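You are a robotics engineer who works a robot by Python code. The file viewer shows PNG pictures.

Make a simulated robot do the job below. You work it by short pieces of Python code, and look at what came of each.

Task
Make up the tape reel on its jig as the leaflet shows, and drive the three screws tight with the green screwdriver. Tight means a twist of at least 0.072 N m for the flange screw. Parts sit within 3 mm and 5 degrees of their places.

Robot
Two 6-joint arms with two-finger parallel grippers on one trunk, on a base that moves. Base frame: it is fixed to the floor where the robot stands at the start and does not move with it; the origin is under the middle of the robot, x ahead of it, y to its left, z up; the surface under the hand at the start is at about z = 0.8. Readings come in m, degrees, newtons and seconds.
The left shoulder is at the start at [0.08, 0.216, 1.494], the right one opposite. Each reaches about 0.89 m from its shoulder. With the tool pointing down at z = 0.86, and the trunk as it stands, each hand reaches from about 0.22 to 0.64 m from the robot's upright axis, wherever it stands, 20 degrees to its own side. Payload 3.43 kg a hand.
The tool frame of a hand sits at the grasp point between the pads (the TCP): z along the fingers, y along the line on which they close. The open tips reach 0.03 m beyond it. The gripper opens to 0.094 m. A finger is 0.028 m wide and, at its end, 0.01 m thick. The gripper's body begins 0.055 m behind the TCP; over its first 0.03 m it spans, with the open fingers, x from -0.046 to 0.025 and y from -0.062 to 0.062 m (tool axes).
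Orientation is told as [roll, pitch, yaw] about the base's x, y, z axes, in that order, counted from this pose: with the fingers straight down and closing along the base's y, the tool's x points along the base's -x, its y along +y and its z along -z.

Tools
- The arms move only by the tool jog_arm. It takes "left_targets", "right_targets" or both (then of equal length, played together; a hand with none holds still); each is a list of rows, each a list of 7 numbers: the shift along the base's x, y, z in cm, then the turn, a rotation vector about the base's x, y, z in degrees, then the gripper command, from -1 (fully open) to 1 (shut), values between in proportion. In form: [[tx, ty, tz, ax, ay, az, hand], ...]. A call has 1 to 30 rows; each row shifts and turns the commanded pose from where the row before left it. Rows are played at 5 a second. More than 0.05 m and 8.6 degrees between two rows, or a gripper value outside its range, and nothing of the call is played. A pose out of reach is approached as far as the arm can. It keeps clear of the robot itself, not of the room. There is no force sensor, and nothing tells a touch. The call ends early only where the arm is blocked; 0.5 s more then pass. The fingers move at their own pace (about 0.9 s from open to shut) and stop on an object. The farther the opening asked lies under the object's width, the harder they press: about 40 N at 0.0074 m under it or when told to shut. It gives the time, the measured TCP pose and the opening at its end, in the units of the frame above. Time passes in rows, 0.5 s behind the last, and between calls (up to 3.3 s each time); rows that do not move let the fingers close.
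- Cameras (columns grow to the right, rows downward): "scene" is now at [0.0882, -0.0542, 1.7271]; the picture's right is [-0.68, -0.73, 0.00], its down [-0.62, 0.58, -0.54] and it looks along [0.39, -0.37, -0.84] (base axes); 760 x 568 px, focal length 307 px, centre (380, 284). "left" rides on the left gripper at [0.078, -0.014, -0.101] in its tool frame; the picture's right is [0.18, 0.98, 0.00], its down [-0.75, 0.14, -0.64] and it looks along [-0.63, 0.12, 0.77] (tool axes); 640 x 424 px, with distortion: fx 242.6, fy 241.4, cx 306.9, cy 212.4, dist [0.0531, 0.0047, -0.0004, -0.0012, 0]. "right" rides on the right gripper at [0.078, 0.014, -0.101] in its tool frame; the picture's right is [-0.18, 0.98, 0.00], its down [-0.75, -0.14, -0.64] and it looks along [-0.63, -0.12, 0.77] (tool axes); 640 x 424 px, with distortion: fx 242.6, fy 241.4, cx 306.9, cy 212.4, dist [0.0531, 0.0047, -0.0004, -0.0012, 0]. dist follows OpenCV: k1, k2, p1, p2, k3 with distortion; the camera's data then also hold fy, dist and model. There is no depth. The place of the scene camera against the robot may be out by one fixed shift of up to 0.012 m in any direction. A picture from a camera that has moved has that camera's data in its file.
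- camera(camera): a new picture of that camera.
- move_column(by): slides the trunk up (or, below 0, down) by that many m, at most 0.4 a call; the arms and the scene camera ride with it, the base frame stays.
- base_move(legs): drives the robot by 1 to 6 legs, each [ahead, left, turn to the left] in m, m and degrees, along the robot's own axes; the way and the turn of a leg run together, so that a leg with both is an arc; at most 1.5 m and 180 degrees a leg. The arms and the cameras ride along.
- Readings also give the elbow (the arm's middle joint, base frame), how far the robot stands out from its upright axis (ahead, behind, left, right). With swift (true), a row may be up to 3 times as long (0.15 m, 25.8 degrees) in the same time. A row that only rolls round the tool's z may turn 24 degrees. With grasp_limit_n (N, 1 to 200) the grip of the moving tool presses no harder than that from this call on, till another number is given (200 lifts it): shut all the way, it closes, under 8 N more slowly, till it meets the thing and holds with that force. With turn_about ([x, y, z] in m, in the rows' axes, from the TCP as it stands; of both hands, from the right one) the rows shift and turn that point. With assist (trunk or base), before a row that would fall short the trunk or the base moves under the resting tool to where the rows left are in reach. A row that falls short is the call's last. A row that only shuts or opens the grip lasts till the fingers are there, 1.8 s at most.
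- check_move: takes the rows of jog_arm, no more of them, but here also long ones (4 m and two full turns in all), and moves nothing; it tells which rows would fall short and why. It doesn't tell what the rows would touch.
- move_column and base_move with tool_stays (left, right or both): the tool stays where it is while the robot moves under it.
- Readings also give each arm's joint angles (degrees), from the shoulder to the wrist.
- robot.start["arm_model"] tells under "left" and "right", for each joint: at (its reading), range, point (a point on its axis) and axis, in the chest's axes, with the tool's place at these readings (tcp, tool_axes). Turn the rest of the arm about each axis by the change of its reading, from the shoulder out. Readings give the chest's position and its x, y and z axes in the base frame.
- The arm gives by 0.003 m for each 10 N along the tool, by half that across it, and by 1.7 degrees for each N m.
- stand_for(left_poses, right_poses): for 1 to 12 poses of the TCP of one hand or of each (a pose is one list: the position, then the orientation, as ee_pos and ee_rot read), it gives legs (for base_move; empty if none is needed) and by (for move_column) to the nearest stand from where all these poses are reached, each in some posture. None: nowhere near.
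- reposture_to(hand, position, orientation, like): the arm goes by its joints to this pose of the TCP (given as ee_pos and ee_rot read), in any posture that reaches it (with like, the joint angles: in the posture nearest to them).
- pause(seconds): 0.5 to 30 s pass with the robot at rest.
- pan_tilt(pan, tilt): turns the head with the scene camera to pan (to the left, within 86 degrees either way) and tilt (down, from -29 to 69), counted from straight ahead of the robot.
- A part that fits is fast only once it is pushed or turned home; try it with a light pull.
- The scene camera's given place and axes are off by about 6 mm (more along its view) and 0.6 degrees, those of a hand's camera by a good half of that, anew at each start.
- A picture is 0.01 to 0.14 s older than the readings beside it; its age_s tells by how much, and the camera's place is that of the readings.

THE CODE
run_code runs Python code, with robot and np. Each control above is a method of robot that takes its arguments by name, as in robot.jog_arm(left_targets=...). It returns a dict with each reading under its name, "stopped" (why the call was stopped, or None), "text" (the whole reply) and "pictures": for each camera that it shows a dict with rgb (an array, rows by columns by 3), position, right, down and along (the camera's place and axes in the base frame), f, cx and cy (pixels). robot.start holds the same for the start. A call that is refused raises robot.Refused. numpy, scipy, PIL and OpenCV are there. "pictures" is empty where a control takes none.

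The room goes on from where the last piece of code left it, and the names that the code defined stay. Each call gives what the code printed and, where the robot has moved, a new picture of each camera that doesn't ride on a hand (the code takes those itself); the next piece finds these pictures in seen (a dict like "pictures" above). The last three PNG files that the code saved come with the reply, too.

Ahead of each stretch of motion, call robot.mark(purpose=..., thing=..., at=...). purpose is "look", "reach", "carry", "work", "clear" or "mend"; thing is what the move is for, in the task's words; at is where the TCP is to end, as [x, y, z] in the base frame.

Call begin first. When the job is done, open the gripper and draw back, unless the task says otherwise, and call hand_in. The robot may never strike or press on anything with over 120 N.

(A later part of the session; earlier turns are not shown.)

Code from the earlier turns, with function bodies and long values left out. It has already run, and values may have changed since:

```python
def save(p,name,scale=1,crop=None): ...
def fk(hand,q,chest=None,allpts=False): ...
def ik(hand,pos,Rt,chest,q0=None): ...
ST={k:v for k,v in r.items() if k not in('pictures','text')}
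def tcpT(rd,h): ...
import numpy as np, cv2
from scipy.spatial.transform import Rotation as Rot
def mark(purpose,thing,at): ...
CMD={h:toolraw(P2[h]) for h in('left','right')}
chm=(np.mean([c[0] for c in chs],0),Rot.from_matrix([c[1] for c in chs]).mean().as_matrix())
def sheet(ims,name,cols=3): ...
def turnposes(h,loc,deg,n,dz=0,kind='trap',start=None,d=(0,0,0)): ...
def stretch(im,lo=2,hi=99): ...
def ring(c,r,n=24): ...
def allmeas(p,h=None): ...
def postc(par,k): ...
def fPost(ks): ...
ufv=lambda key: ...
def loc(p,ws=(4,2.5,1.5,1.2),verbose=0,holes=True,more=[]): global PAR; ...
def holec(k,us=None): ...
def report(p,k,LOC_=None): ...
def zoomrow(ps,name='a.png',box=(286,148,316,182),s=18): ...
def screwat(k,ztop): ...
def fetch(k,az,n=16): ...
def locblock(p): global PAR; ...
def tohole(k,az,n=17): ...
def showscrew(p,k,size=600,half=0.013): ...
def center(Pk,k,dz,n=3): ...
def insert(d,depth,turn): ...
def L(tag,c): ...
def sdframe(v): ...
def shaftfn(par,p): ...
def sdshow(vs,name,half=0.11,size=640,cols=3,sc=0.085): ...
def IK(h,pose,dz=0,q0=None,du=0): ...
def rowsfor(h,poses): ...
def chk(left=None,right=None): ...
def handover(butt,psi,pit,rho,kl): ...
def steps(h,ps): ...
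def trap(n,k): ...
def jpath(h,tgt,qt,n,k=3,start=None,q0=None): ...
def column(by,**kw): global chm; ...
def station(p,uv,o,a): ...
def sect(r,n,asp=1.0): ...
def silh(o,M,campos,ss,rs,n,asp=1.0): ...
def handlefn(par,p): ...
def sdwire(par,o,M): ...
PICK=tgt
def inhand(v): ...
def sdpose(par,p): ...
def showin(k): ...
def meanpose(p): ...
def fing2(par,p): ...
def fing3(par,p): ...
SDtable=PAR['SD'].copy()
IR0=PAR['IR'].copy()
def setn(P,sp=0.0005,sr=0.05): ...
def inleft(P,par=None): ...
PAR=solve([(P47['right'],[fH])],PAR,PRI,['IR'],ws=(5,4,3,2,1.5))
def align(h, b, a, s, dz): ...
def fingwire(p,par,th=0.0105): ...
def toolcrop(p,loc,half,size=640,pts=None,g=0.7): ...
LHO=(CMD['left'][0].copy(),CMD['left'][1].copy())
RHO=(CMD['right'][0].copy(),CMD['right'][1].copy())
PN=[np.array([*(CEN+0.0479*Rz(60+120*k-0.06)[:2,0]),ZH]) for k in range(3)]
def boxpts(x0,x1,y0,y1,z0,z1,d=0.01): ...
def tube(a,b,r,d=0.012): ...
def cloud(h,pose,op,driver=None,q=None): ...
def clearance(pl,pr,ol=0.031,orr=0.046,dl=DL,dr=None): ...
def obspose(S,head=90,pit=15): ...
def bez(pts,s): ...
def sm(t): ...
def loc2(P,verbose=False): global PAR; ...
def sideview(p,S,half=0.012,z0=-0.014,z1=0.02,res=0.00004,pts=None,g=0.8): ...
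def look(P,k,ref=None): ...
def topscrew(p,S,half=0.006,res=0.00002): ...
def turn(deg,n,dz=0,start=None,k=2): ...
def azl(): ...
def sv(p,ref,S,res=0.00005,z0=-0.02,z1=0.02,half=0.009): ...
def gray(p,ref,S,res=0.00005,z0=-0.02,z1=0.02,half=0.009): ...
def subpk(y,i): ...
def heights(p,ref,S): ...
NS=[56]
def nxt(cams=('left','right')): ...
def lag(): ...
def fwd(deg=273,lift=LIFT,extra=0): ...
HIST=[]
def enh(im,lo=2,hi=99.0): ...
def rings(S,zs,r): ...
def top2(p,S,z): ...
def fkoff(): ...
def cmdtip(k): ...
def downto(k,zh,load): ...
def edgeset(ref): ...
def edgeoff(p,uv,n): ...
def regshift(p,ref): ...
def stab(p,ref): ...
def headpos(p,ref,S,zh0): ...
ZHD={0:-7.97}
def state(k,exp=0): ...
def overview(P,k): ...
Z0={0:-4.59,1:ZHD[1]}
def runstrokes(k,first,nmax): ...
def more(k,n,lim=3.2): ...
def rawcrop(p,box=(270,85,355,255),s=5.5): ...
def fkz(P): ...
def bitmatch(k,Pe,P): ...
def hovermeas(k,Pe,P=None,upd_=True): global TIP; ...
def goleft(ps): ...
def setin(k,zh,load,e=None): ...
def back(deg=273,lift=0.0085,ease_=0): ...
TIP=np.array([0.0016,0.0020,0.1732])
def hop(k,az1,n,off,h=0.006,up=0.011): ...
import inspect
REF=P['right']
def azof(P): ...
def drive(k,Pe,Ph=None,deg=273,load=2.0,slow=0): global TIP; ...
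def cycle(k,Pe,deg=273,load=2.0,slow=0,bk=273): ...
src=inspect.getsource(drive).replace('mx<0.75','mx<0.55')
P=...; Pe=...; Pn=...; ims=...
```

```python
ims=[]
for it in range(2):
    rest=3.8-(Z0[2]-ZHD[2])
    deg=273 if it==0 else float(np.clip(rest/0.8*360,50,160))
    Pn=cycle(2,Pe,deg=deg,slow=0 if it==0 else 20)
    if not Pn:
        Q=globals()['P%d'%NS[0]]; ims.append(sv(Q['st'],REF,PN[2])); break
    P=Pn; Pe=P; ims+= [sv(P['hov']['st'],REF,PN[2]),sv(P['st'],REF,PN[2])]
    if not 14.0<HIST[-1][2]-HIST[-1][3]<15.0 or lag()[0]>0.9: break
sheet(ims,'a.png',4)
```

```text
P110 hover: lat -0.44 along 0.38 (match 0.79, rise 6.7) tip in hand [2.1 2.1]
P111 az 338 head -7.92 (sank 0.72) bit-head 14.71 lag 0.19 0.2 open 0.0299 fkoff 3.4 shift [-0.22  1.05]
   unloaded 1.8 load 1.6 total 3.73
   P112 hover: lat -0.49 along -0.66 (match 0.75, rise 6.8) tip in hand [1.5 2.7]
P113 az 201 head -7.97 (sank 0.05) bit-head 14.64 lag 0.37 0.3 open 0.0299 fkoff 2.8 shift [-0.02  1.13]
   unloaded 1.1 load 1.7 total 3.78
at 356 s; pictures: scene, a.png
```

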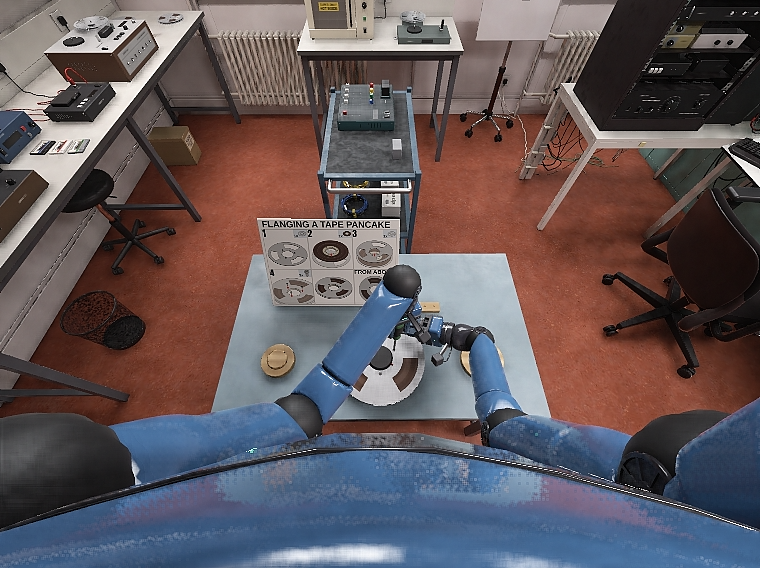

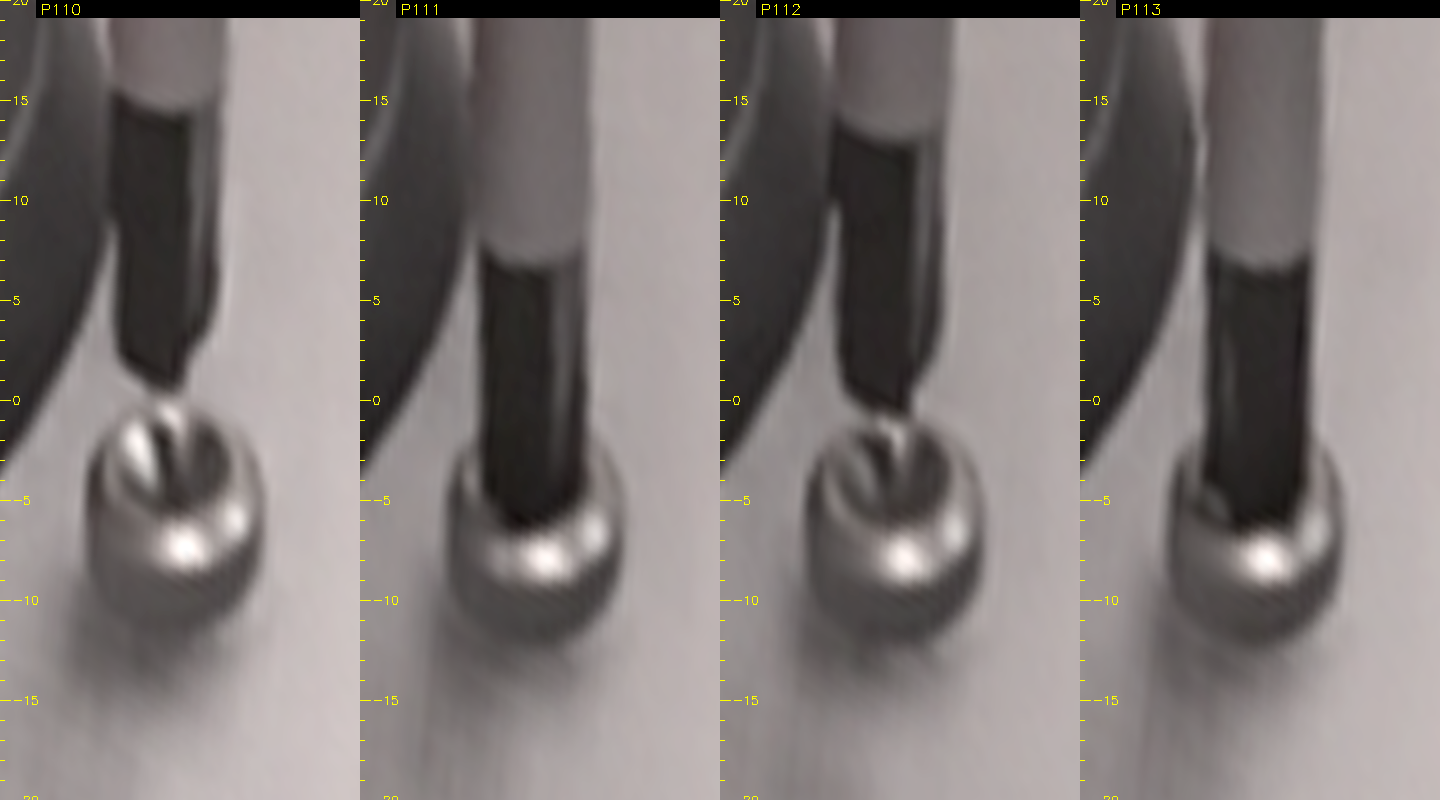

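```python
ims=[]; LG=[]
for it in range(8):
    if azl()<10 or azl()>320: break
    stp=25 if lag()[0]<0.8 else 20
    r=goleft(turn(-stp,stp//5,-0.0004 if it==0 else -0.00005,k=0))
    P,zb,zh,d=state(2,0.03); LG.append((azl(),lag()[0])); ims.append(sv(P['st'],REF,PN[2]))
    if r['stopped'] or lag()[0]>1.3 or zb-zh>15.1: break
print('total',Z0[2]-ZHD[2])
sheet(ims,'a.png',4)
```

```text
P114 az 176 head -8.00 (sank 0.03) bit-head 14.44 lag 0.33 0.2 open 0.0299 fkoff 3.0 shift [-0.09  0.83]
P115 az 151 head -8.05 (sank 0.05) bit-head 14.35 lag 0.32 0.1 open 0.0299 fkoff 3.4 shift [-0.1   0.98]
P116 az 126 head -8.12 (sank 0.07) bit-head 14.33 lag 0.25 0.1 open 0.0299 fkoff 3.2 shift [-0.13  0.91]
P117 az 101 head -8.18 (sank 0.06) bit-head 14.34 lag 0.24 0.2 open 0.0299 fkoff 3.3 shift [-0.14  0.85]
P118 az 76 head -8.21 (sank 0.03) bit-head 14.34 lag 0.28 0.1 open 0.0299 fkoff 4.0 shift [-0.12  0.8 ]
P119 az 51 head -8.27 (sank 0.06) bit-head 14.49 lag 0.28 0.2 open 0.0299 fkoff 3.3 shift [-0.06  0.64]
P120 az 26 head -8.22 (sank -0.05) bit-head 14.50 lag 0.41 0.3 open 0.0299 fkoff 3.9 shift [0.01 0.89]
P121 az 1 head -8.26 (sank 0.04) bit-head 14.58 lag 0.74 0.6 open 0.0299 fkoff 3.4 shift [-0.07  0.83]
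total 4.069999999999999
at 367 s; pictures: scene, a.png
```

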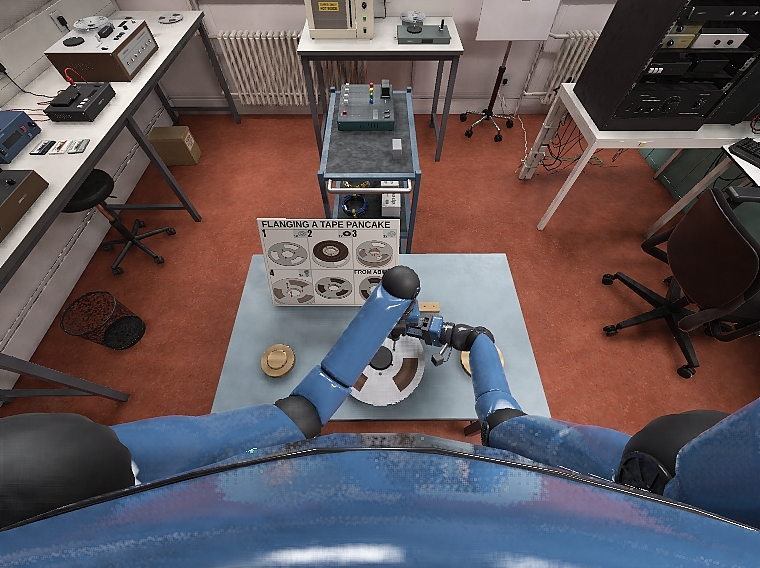

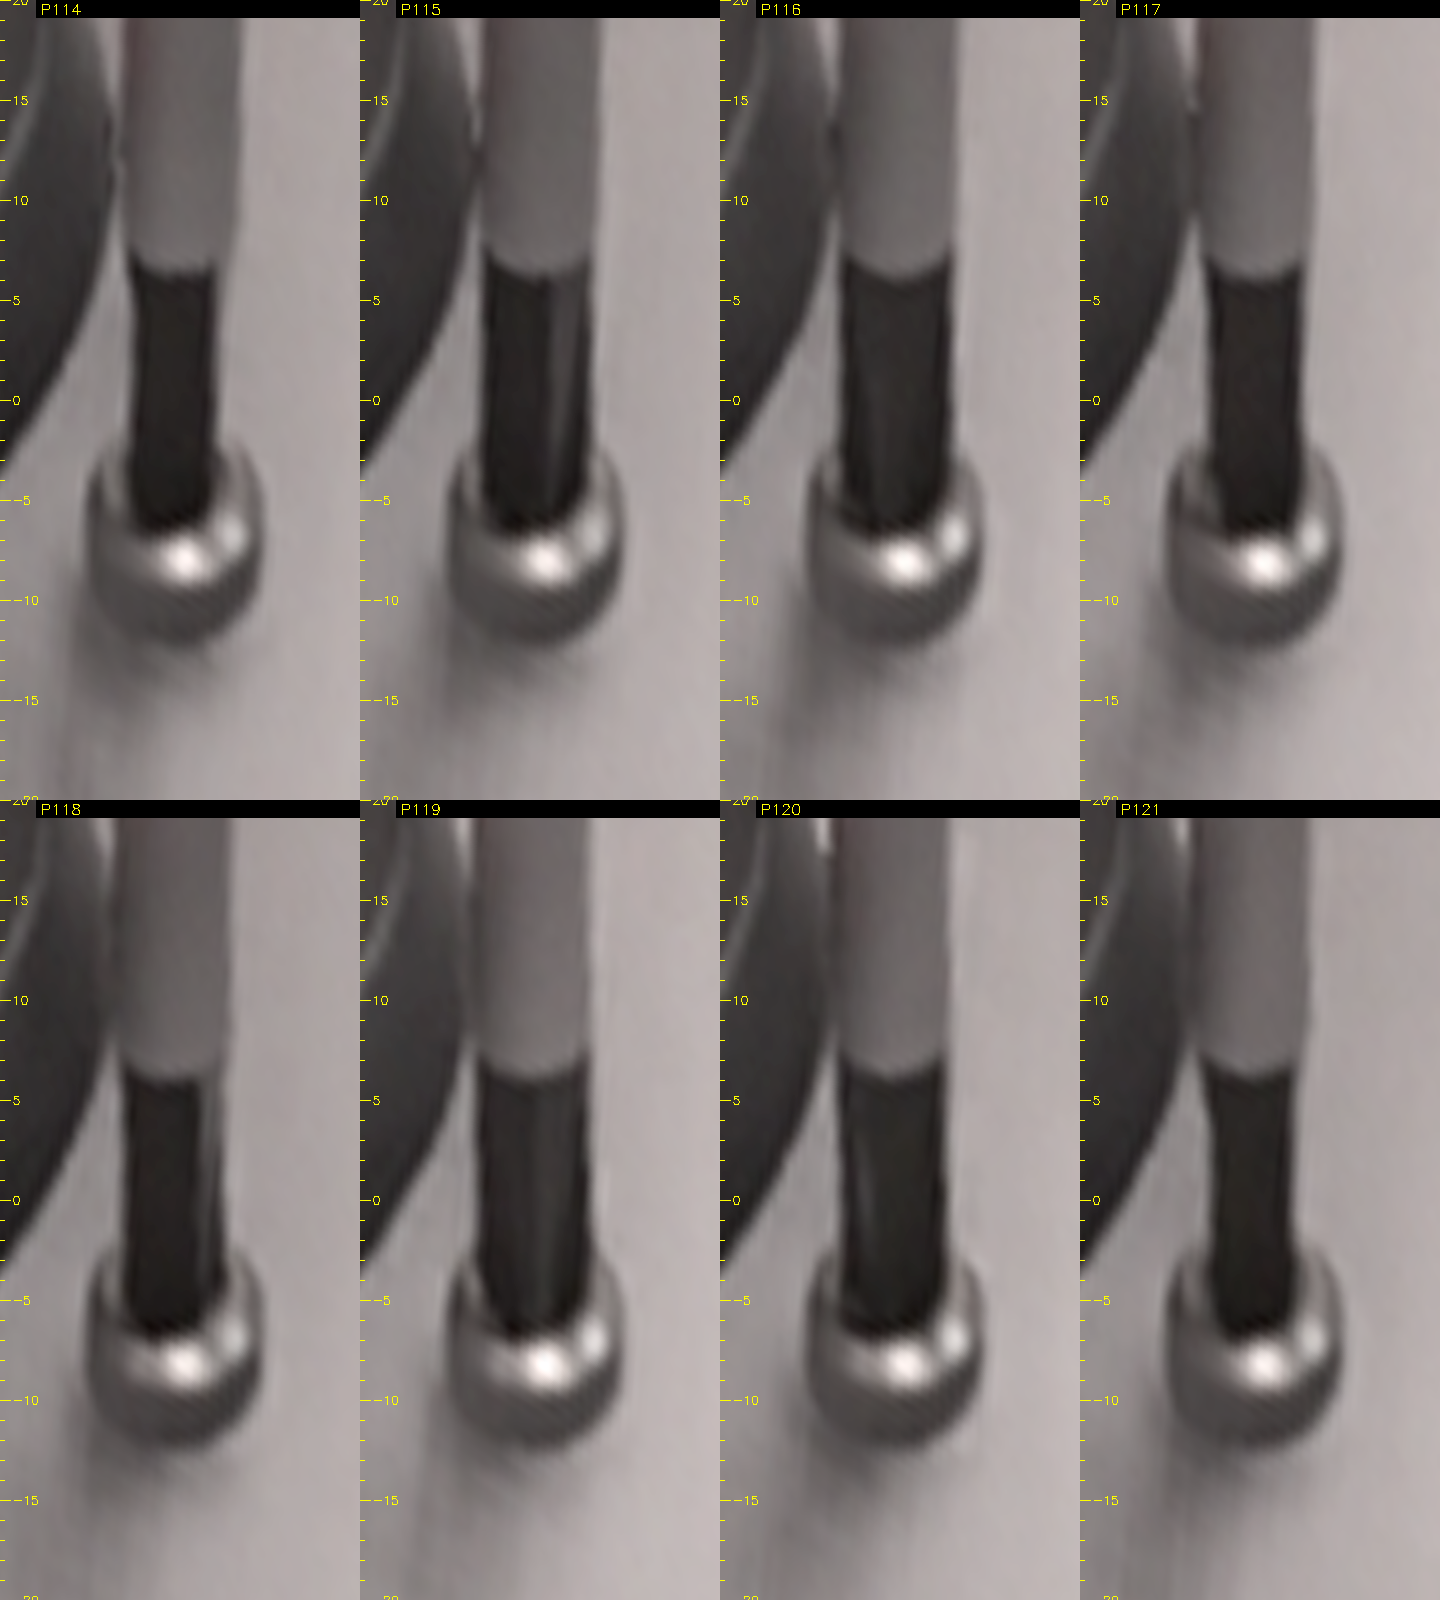

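```python
r=goleft(turn(-22,5,-0.0003,k=0)); print(r['stopped'])
P,zb,zh,d=state(2,0.0)
print([k for k in P['left'].keys()])
sheet([sv(P121['st'],REF,PN[2]),sv(P['st'],REF,PN[2])],'a.png',2)
```

```text
None
P122 az 339 head -8.35 (sank 0.09) bit-head 14.68 lag 0.75 0.6 open 0.03 fkoff 3.5 shift [-0.08  0.83]
['position', 'right', 'down', 'along', 'f', 'cx', 'cy', 'fy', 'dist', 'model', 'age_s', 'rgb', 'tag', 'cam', 'rd', 'cmd', 'mask']
at 369 s; pictures: scene, a.png
```

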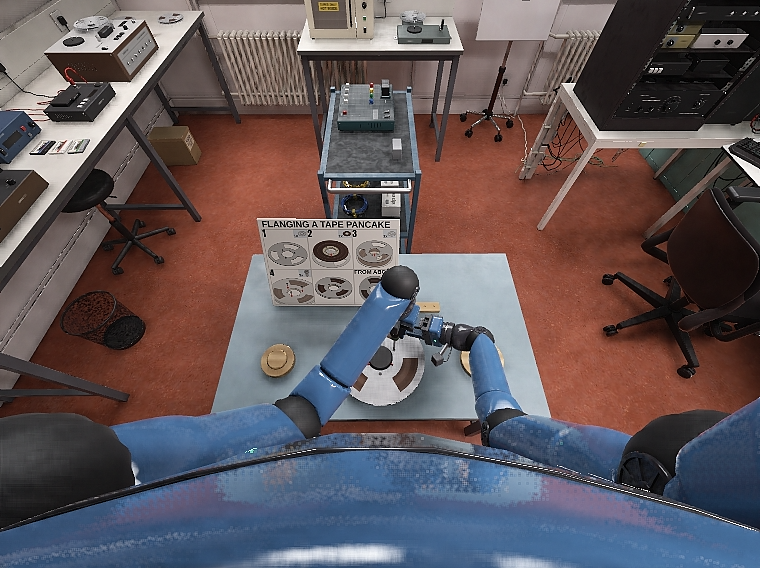

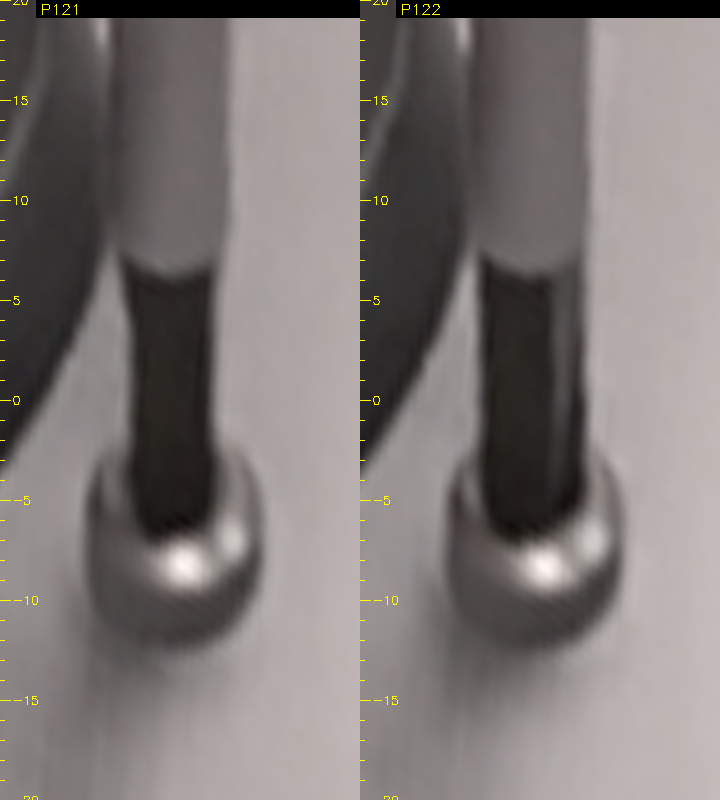

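```python
H={h[1]:h for h in HIST}
for i in range(52,123):
    Q=globals().get('P%d'%i)
    if Q is None: continue
    p=Q.get('left',Q.get('right')); rd=p['rd']; c=p['cmd']['left']
    q,_=ik('left',*c,chm,rd['left_joint angles'])
    dq=np.array(rd['left_joint angles'])-q
    yaw=np.degrees(Rot.from_matrix(tcpT(rd,'left')[1]@c[1].T).as_rotvec())
    Mfk=fk('left',rd['left_joint angles'],chm)[1]
    yf=np.degrees(Rot.from_matrix(Mfk@c[1].T).as_rotvec())
    h=H.get('P%d'%i)
    print(i,'az %3.0f'%azof(Q),'dq7 %5.2f'%dq[6],'yaw %5.2f'%yaw[2],'yawfk %5.2f'%yf[2],'open %.4f'%rd['left_opening'],'' if h is None else 'k%d head %.2f bh %.2f'%(h[0],h[3],h[2]-h[3]))
```

```text
52 az 300 dq7  0.37 yaw  0.30 yawfk  0.32 open 0.0307 
53 az 300 dq7  0.39 yaw  0.40 yawfk  0.34 open 0.0307 
54 az 210 dq7  0.38 yaw  0.20 yawfk  0.31 open 0.0307 
55 az  30 dq7 -0.06 yaw  0.10 yawfk  0.01 open 0.0307 
56 az 303 dq7  0.30 yaw  0.30 yawfk  0.21 open 0.0307 
57 az  30 dq7  0.14 yaw  0.10 yawfk  0.11 open 0.0307 k0 head -5.72 bh 14.42
58 az  30 dq7  0.24 yaw  0.20 yawfk  0.24 open 0.0307 k0 head -6.30 bh 14.52
59 az  30 dq7  0.34 yaw  0.30 yawfk  0.21 open 0.0307 k0 head -7.08 bh 14.63
60 az  30 dq7  0.34 yaw  0.40 yawfk  0.34 open 0.0307 k0 head -7.21 bh 15.56
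61 az 303 dq7  0.50 yaw  0.50 yawfk  0.44 open 0.0306 
62 az 238 dq7  0.14 yaw  0.10 yawfk  0.21 open 0.0306 k0 head -7.24 bh 14.54
63 az 355 dq7  0.55 yaw  0.40 yawfk  0.47 open 0.0306 k0 head -8.02 bh 14.65
64 az 268 dq7  0.44 yaw  0.30 yawfk  0.35 open 0.0306 
65 az 175 dq7  0.77 yaw  0.70 yawfk  0.74 open 0.0306 k0 head -7.98 bh 14.54
66 az  85 dq7  0.88 yaw  0.90 yawfk  0.81 open 0.0306 k0 head -8.19 bh 14.56
67 az 355 dq7  0.45 yaw  0.40 yawfk  0.47 open 0.0306 k0 head -8.39 bh 14.61
68 az 190 dq7  0.43 yaw  0.50 yawfk  0.44 open 0.0306 k0 head -8.55 bh 14.43
69 az 125 dq7  0.62 yaw  0.40 yawfk  0.61 open 0.0306 k0 head -8.66 bh 14.31
70 az  60 dq7  1.08 yaw  1.00 yawfk  1.04 open 0.0306 k0 head -8.69 bh 14.42
71 az  45 dq7  1.27 yaw  1.30 yawfk  1.24 open 0.0306 k0 head -8.70 bh 14.53
72 az  30 dq7  1.34 yaw  1.30 yawfk  1.31 open 0.0300 k0 head -8.66 bh 14.45
73 az  15 dq7  1.40 yaw  1.40 yawfk  1.31 open 0.0301 k0 head -8.61 bh 14.52
74 az  15 dq7  1.00 yaw  0.90 yawfk  0.94 open 0.0301 
75 az  18 dq7  0.11 yaw  0.10 yawfk  0.17 open 0.0299 k0 head -8.51 bh 14.57
76 az  18 dq7  0.21 yaw  0.20 yawfk  0.14 open 0.0299 k0 head -8.60 bh 16.75
77 az 255 dq7  0.29 yaw  0.10 yawfk  0.12 open 0.0299 
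78 az 276 dq7  0.56 yaw  0.30 yawfk  0.32 open 0.0299 k1 head -4.36 bh 14.42
79 az 338 dq7  0.39 yaw  0.30 yawfk  0.38 open 0.0299 k1 head -4.89 bh 14.55
80 az 338 dq7  0.29 yaw  0.50 yawfk  0.31 open 0.0299 k1 head -5.47 bh 14.65
81 az 338 dq7  0.29 yaw  0.20 yawfk  0.18 open 0.0299 k1 head -5.92 bh 14.63
82 az 338 dq7  0.49 yaw  0.30 yawfk  0.35 open 0.0298 k1 head -6.48 bh 6.43
83 az 251 dq7  0.46 yaw  0.30 yawfk  0.38 open 0.0298 
84 az 158 dq7  0.29 yaw  0.10 yawfk  0.14 open 0.0298 k1 head -6.72 bh 14.24
85 az 338 dq7  0.42 yaw  0.30 yawfk  0.34 open 0.0298 k1 head -7.10 bh 14.53
86 az 251 dq7  0.43 yaw  0.20 yawfk  0.22 open 0.0298 
87 az 338 dq7  0.50 yaw  0.40 yawfk  0.34 open 0.0298 k1 head -7.67 bh 14.65
88 az 251 dq7  0.64 yaw  0.20 yawfk  0.25 open 0.0298 
89 az  68 dq7  0.50 yaw  0.30 yawfk  0.44 open 0.0298 k1 head -8.01 bh 14.37
90 az 338 dq7  1.09 yaw  1.10 yawfk  0.91 open 0.0298 k1 head -8.20 bh 14.79
91 az 251 dq7  0.57 yaw  0.40 yawfk  0.45 open 0.0297 
92 az 226 dq7  1.11 yaw  1.10 yawfk  1.04 open 0.0297 k1 head -8.18 bh 14.88
93 az 206 dq7  1.20 yaw  1.20 yawfk  1.14 open 0.0297 k1 head -8.20 bh 14.79
94 az 186 dq7  1.38 yaw  1.40 yawfk  1.31 open 0.0297 k1 head -8.23 bh 14.73
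95 az 166 dq7  2.06 yaw  1.90 yawfk  1.98 open 0.0297 k1 head -8.21 bh 14.64
96 az 170 dq7  0.28 yaw  0.20 yawfk  0.24 open 0.0300 k1 head -8.39 bh 19.36
97 az 298 dq7  0.50 yaw  0.30 yawfk  0.27 open 0.0300 
98 az 298 dq7  0.50 yaw  0.30 yawfk  0.27 open 0.0300 
99 az 270 dq7  0.36 yaw  0.20 yawfk  0.23 open 0.0300 k2 head -4.34 bh 15.86
100 az 225 dq7  0.60 yaw  0.60 yawfk  0.47 open 0.0300 k2 head -4.43 bh 15.65
101 az 338 dq7  0.13 yaw  0.30 yawfk  0.08 open 0.0300 k2 head -4.79 bh 14.86
102 az 251 dq7  0.21 yaw  0.10 yawfk  0.04 open 0.0300 
103 az 338 dq7  0.36 yaw  0.30 yawfk  0.21 open 0.0300 k2 head -5.25 bh 14.65
104 az 251 dq7  0.58 yaw  0.40 yawfk  0.47 open 0.0300 
105 az 338 dq7 -0.09 yaw -0.00 yawfk -0.19 open 0.0300 k2 head -6.14 bh 14.64
106 az 251 dq7  0.18 yaw  0.20 yawfk  0.11 open 0.0300 
107 az 338 dq7  0.24 yaw  0.20 yawfk  0.08 open 0.0300 k2 head -6.65 bh 14.69
108 az 251 dq7  0.49 yaw  0.30 yawfk  0.30 open 0.0300 
109 az 338 dq7  0.42 yaw  0.30 yawfk  0.34 open 0.0299 k2 head -7.20 bh 14.73
110 az 251 dq7  0.45 yaw  0.20 yawfk  0.33 open 0.0299 
111 az 338 dq7  0.19 yaw  0.20 yawfk  0.21 open 0.0299 k2 head -7.92 bh 14.71
112 az 251 dq7  0.31 yaw  0.10 yawfk  0.14 open 0.0299 
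113 az 201 dq7  0.37 yaw  0.30 yawfk  0.21 open 0.0299 k2 head -7.97 bh 14.64
114 az 176 dq7  0.33 yaw  0.20 yawfk  0.21 open 0.0299 k2 head -8.00 bh 14.44
115 az 151 dq7  0.32 yaw  0.10 yawfk  0.18 open 0.0299 k2 head -8.05 bh 14.35
116 az 126 dq7  0.25 yaw  0.10 yawfk  0.13 open 0.0299 k2 head -8.12 bh 14.33
117 az 101 dq7  0.24 yaw  0.20 yawfk  0.27 open 0.0299 k2 head -8.18 bh 14.34
118 az  76 dq7  0.28 yaw  0.10 yawfk  0.30 open 0.0299 k2 head -8.21 bh 14.34
119 az  51 dq7  0.28 yaw  0.20 yawfk  0.27 open 0.0299 k2 head -8.27 bh 14.49
120 az  26 dq7  0.41 yaw  0.30 yawfk  0.35 open 0.0299 k2 head -8.22 bh 14.50
121 az   1 dq7  0.74 yaw  0.60 yawfk  0.68 open 0.0299 k2 head -8.26 bh 14.58
122 az 339 dq7  0.75 yaw  0.60 yawfk  0.65 open 0.0300 k2 head -8.35 bh 14.68
at 369 s; pictures: none, as the robot has not moved
```

```python
Pe=P
pre=turn(3,2,0,k=0); p,M=pre[-1]; a=[(p+[0,0,0.0092*s],M) for s in (0.26,0.74,1.0)]
r=goleft(pre+a+turn(90,6,0,a[-1])); print(r['stopped'])
off=fkoff(); e,t,mx,Ph=hovermeas(2,Pe)
print(headpos(Ph['st'],REF,PN[2],ZHD[2]), off)
sheet([sv(Pe['st'],REF,PN[2]),sv(Ph['st'],REF,PN[2])],'a.png',2)
```

```text
None
   P123 hover: lat 1.03 along 0.14 (match 0.93, rise 6.6) tip in hand [0.6 2.5]
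(np.float64(0.25), np.float64(-8.45)) 0.0009470498377157632
at 371 s; pictures: scene, a.png
```

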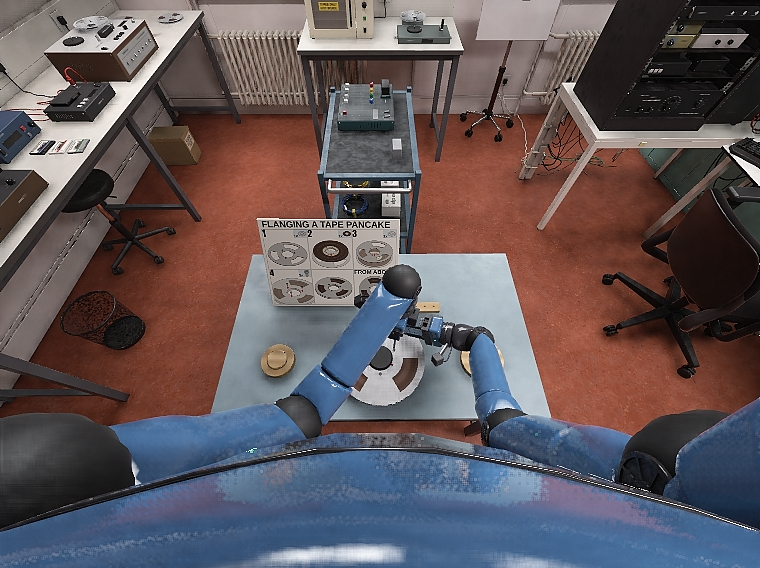

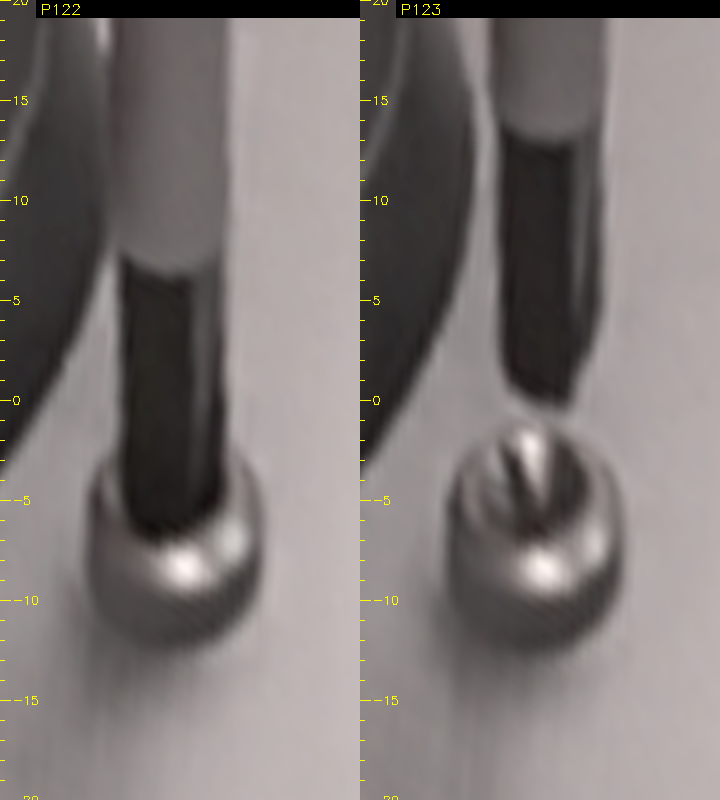

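```python
a=setin(2,ZHD[2],2.3,e)
r=goleft(a+turn(-28,6,-0.0001,a[-1],k=0)); print(r['stopped'])
P,zb,zh,d=state(2,0.0); ims=[sv(P['st'],REF,PN[2])]; print('load',(fkoff()-off)*1000)
for it in range(3):
    if lag()[0]>1.2 or zb-zh>15.1 or r['stopped']: break
    r=goleft(turn(-20,4,-0.00005,k=0))
    P,zb,zh,d=state(2,0.0); ims.append(sv(P['st'],REF,PN[2]))
sheet(ims,'a.png',4)
```

```text
None
P124 az 44 head -8.30 (sank -0.05) bit-head 14.54 lag 1.18 1.2 open 0.03 fkoff 3.0 shift [0.09 0.74]
load 2.0812151994058503
P125 az 24 head -8.32 (sank 0.02) bit-head 14.63 lag 1.08 1.1 open 0.03 fkoff 3.3 shift [0.09 0.51]
P126 az 4 head -8.35 (sank 0.03) bit-head 14.63 lag 1.59 1.6 open 0.03 fkoff 2.8 shift [-0.01  0.69]
at 376 s; pictures: scene, a.png
```

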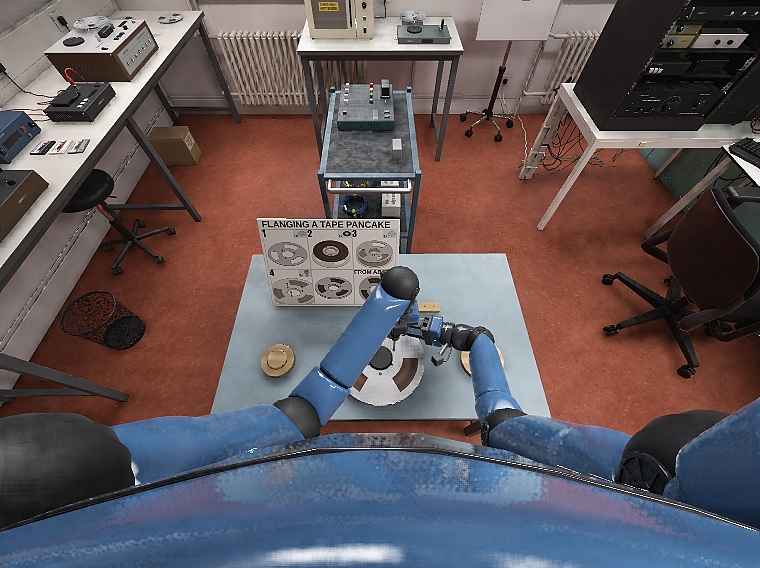

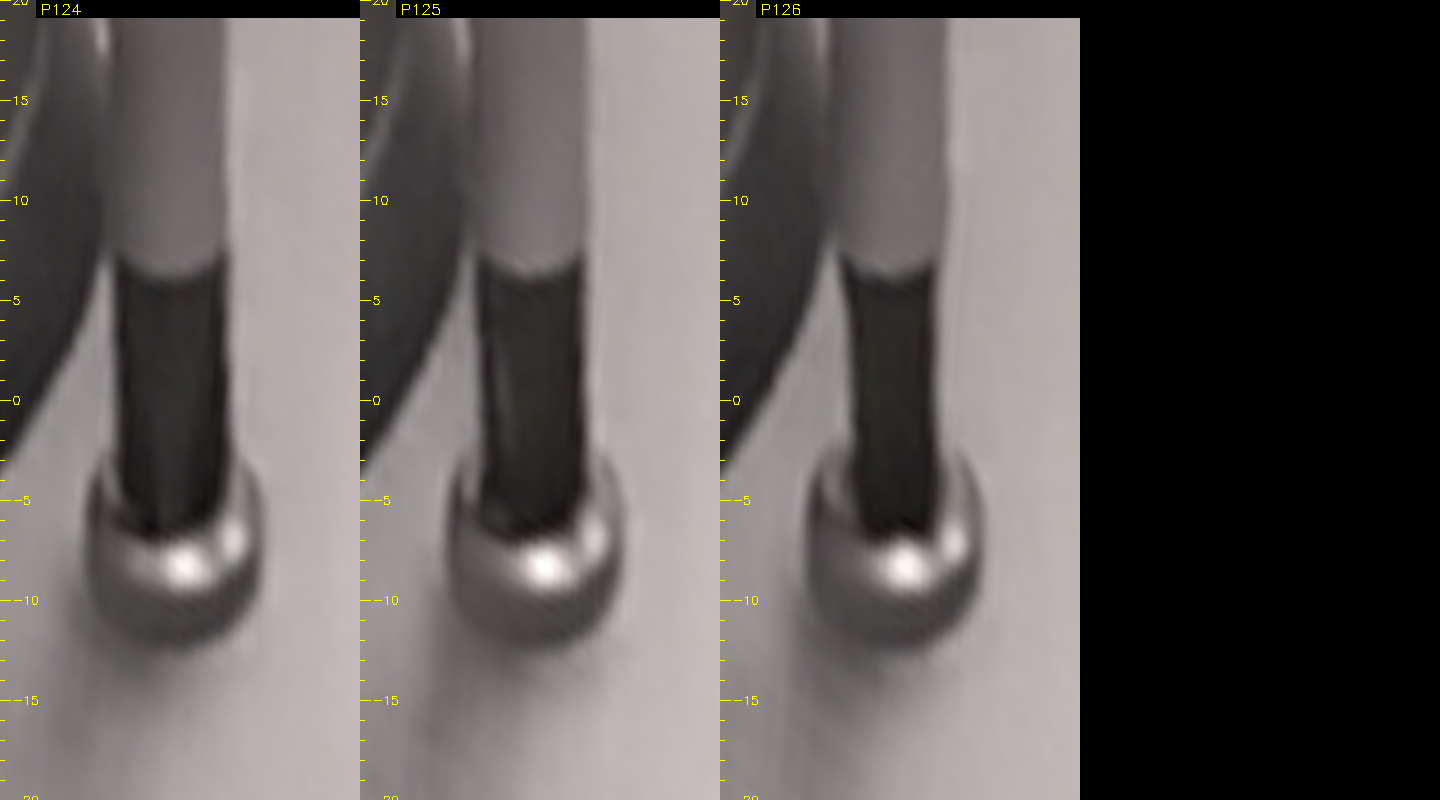

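```python
pre=turn(4,2,0,k=0); p,M=pre[-1]; a=[(p+[0,0,0.008*s],M) for s in (0.2,0.55,0.85,1.0)]
mark('clear','green screwdriver (out of the third screw)',a[-1][0])
r=goleft(pre+a); print(r['stopped'])
Pe=P; P=nxt(); P['st']=stab(P['right'],REF); print(headpos(P['st'],REF,PN[2],ZHD[2]),lag(),fkoff())
sheet([sv(Pe['st'],REF,PN[2]),sv(P['st'],REF,PN[2])],'a.png',2)
save(P['right'],'b.png'); save(P['left'],'c.png')
```

```text
None
(np.float64(0.3), np.float64(-8.42)) (np.float64(0.17), 0.1) 0.001002734657719051
at 378 s; pictures: scene, a.png, b.png, c.png
```

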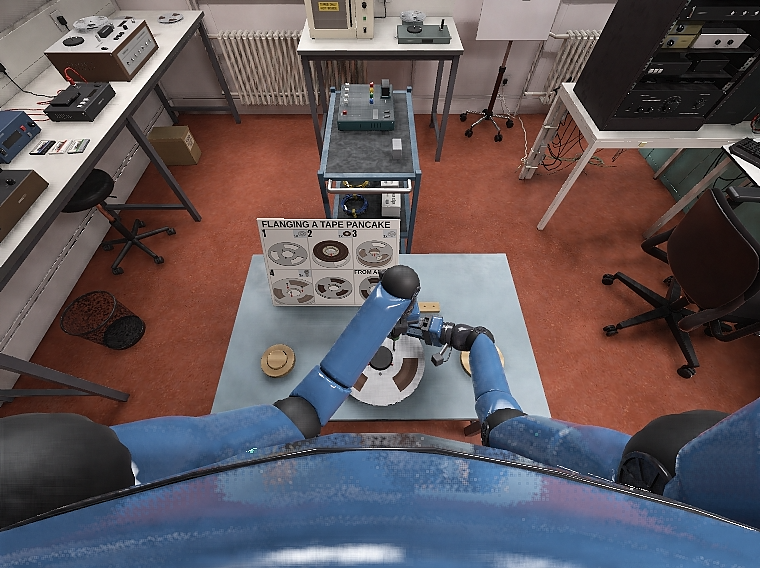

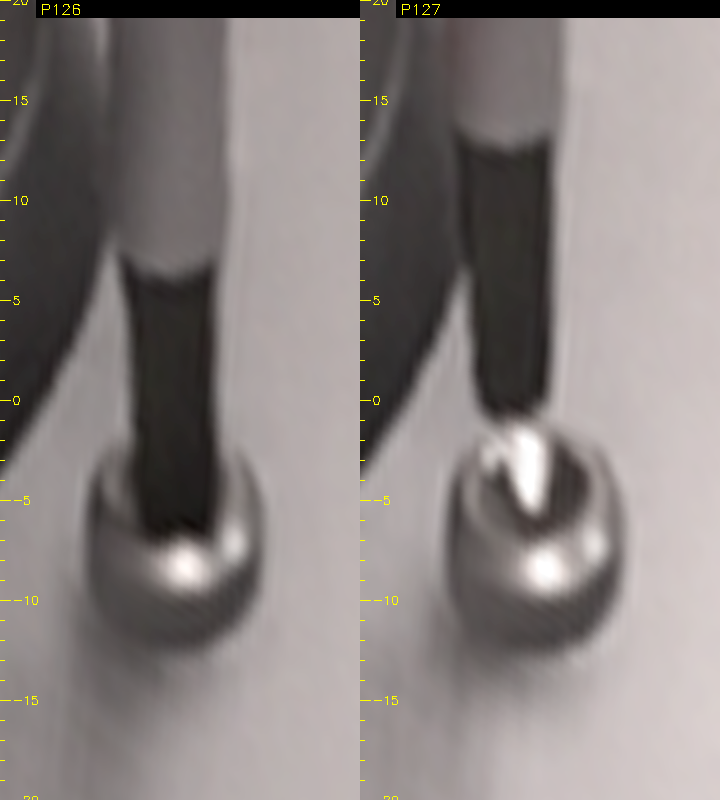

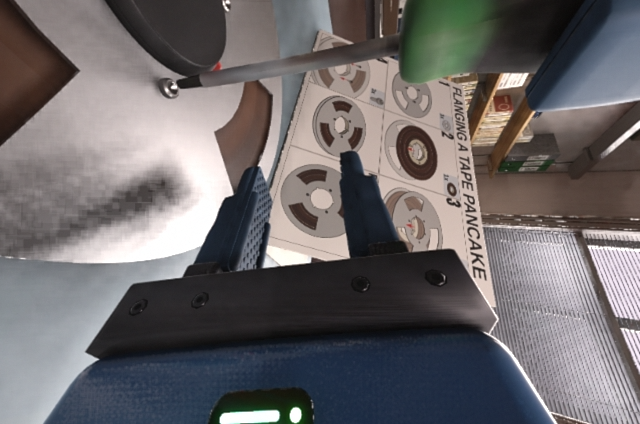

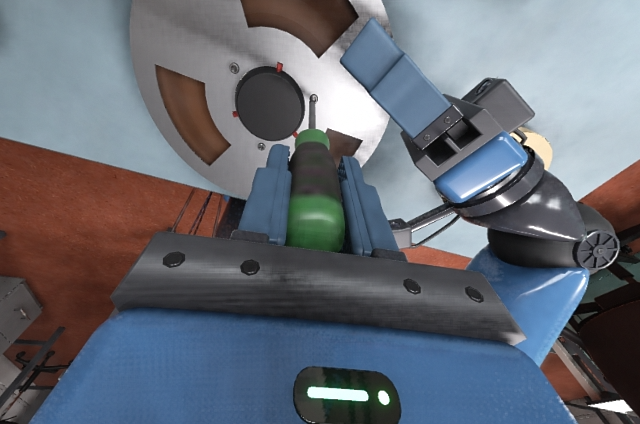

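```python
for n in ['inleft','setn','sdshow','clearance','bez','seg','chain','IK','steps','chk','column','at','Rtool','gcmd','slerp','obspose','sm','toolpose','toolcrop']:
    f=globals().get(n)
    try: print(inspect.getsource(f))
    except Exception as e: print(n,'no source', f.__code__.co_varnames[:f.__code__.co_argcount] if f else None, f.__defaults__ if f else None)
np.set_printoptions(precision=4,suppress=True)
print('LHO',LHO,'\nRHO',RHO,'\nPICK',PICK,'\nCMD',CMD)
print(ST['left_joint angles'],ST['right_joint angles'],ST['right_opening'])
print({k:v for k,v in PAR.items() if not k.startswith('n_')})
print('IR0',IR0,'SDtable',SDtable)
```

```text
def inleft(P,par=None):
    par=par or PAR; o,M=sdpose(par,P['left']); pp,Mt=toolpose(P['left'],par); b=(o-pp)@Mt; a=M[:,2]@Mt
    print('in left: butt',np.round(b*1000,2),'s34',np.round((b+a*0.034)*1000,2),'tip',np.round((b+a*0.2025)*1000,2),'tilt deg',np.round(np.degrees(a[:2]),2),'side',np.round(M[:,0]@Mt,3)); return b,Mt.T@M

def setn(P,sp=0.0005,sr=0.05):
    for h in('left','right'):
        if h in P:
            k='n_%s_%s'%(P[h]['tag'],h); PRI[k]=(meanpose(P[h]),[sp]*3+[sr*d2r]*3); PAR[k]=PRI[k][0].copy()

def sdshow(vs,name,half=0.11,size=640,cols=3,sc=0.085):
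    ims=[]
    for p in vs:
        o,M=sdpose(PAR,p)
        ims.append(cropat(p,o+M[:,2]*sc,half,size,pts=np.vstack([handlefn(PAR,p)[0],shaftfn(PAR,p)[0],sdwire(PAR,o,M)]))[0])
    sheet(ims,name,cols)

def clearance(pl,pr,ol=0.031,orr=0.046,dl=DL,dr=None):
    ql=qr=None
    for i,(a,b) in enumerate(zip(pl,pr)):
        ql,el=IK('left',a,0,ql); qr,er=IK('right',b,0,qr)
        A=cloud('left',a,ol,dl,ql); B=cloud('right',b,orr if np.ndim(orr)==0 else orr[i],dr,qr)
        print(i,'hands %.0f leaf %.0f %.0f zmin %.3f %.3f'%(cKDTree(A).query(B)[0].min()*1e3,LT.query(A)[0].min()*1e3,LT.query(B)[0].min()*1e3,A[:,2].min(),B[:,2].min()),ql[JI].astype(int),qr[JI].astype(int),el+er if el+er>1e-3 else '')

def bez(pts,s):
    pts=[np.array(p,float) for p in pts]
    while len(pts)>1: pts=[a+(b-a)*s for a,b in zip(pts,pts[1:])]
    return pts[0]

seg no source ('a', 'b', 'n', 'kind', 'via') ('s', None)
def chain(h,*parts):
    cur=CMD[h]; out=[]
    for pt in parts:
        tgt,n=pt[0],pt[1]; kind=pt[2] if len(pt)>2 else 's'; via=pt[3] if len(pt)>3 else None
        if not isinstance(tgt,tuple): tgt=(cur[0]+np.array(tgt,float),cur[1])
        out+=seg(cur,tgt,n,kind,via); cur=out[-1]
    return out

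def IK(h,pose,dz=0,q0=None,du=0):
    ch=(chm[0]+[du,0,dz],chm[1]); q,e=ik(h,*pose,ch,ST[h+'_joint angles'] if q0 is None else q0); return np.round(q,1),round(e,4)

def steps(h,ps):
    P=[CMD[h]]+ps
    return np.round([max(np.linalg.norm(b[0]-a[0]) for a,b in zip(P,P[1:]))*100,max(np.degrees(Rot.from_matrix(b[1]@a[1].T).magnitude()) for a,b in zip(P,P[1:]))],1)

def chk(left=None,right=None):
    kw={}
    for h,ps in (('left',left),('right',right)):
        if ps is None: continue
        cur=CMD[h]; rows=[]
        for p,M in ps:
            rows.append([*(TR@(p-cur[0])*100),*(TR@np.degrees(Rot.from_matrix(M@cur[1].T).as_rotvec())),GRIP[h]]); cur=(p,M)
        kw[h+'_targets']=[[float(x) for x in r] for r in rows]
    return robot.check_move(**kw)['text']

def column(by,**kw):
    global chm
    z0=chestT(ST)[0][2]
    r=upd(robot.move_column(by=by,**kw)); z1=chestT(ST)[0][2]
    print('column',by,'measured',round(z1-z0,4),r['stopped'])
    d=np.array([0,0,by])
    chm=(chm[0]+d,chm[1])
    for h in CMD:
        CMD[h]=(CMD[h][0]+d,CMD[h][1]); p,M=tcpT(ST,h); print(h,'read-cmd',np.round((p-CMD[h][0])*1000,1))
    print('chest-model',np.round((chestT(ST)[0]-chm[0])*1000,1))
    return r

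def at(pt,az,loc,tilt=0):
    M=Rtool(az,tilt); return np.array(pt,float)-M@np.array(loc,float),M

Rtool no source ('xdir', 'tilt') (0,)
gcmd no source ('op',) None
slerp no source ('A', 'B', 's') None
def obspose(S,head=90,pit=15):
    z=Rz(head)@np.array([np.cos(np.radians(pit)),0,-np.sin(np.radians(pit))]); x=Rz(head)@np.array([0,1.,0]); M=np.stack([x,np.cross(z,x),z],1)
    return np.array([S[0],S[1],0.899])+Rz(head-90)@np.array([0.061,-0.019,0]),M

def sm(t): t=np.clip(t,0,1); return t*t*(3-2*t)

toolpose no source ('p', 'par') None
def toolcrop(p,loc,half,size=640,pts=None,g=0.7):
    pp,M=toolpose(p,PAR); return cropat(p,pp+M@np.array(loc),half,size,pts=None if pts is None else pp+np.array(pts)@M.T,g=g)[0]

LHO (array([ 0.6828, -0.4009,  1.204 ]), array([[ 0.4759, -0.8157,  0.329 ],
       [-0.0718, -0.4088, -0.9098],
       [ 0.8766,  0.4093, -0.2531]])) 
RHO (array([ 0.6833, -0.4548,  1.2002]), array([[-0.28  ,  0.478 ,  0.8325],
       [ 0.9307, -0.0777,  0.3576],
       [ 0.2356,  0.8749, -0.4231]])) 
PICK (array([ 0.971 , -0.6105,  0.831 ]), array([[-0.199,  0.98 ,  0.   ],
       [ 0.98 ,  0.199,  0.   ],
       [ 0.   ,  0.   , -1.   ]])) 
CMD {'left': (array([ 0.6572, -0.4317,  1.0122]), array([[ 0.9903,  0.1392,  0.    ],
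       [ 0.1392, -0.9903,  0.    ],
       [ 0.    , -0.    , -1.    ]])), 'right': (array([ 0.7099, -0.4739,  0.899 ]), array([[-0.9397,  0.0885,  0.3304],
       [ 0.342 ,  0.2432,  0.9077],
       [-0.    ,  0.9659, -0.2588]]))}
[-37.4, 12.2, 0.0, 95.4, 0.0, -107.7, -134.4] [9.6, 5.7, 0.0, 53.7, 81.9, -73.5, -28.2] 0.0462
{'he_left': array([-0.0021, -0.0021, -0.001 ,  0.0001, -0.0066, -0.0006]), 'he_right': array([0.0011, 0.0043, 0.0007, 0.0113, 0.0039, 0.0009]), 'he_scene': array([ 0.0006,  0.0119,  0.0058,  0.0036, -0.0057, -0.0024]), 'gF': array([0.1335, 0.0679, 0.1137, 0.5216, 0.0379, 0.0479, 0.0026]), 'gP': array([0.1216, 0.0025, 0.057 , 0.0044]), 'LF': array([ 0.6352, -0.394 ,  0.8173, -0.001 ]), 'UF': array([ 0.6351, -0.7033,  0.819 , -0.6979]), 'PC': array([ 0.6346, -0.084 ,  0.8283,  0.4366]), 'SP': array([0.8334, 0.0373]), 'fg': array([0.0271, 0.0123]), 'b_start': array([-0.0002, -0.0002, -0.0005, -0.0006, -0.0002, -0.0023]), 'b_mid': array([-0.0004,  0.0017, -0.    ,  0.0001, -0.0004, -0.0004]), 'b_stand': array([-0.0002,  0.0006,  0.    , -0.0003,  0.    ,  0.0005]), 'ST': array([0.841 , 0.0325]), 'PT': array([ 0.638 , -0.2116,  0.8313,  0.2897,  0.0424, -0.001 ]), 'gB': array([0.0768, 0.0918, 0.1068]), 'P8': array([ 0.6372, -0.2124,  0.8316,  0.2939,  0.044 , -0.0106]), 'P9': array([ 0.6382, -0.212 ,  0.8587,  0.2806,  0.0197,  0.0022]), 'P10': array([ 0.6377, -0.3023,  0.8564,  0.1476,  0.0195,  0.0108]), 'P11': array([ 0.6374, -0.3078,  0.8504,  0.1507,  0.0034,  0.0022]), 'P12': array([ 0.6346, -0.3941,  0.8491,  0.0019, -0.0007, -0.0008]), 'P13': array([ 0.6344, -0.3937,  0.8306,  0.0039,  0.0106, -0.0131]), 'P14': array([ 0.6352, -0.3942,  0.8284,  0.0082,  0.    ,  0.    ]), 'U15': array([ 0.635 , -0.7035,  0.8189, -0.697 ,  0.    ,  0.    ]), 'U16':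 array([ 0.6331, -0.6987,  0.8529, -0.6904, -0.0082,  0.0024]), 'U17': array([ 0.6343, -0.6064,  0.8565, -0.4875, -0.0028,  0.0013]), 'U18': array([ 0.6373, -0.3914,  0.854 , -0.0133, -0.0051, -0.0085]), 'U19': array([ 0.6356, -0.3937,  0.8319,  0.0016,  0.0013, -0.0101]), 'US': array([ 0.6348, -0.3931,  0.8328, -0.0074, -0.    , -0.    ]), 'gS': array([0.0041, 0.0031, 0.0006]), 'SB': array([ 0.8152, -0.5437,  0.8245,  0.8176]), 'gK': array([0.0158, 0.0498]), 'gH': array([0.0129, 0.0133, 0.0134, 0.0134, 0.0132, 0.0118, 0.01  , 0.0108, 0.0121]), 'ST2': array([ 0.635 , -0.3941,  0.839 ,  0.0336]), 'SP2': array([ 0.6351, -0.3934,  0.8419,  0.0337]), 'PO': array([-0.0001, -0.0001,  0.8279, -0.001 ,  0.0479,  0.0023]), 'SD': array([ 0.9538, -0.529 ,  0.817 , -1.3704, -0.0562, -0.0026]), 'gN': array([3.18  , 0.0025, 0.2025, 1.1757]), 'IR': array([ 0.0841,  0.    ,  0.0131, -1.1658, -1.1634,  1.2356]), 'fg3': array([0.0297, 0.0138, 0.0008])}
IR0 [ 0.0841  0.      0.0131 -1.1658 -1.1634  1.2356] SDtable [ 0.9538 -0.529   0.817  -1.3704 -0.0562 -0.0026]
at 378 s; pictures: none, as the robot has not moved
```

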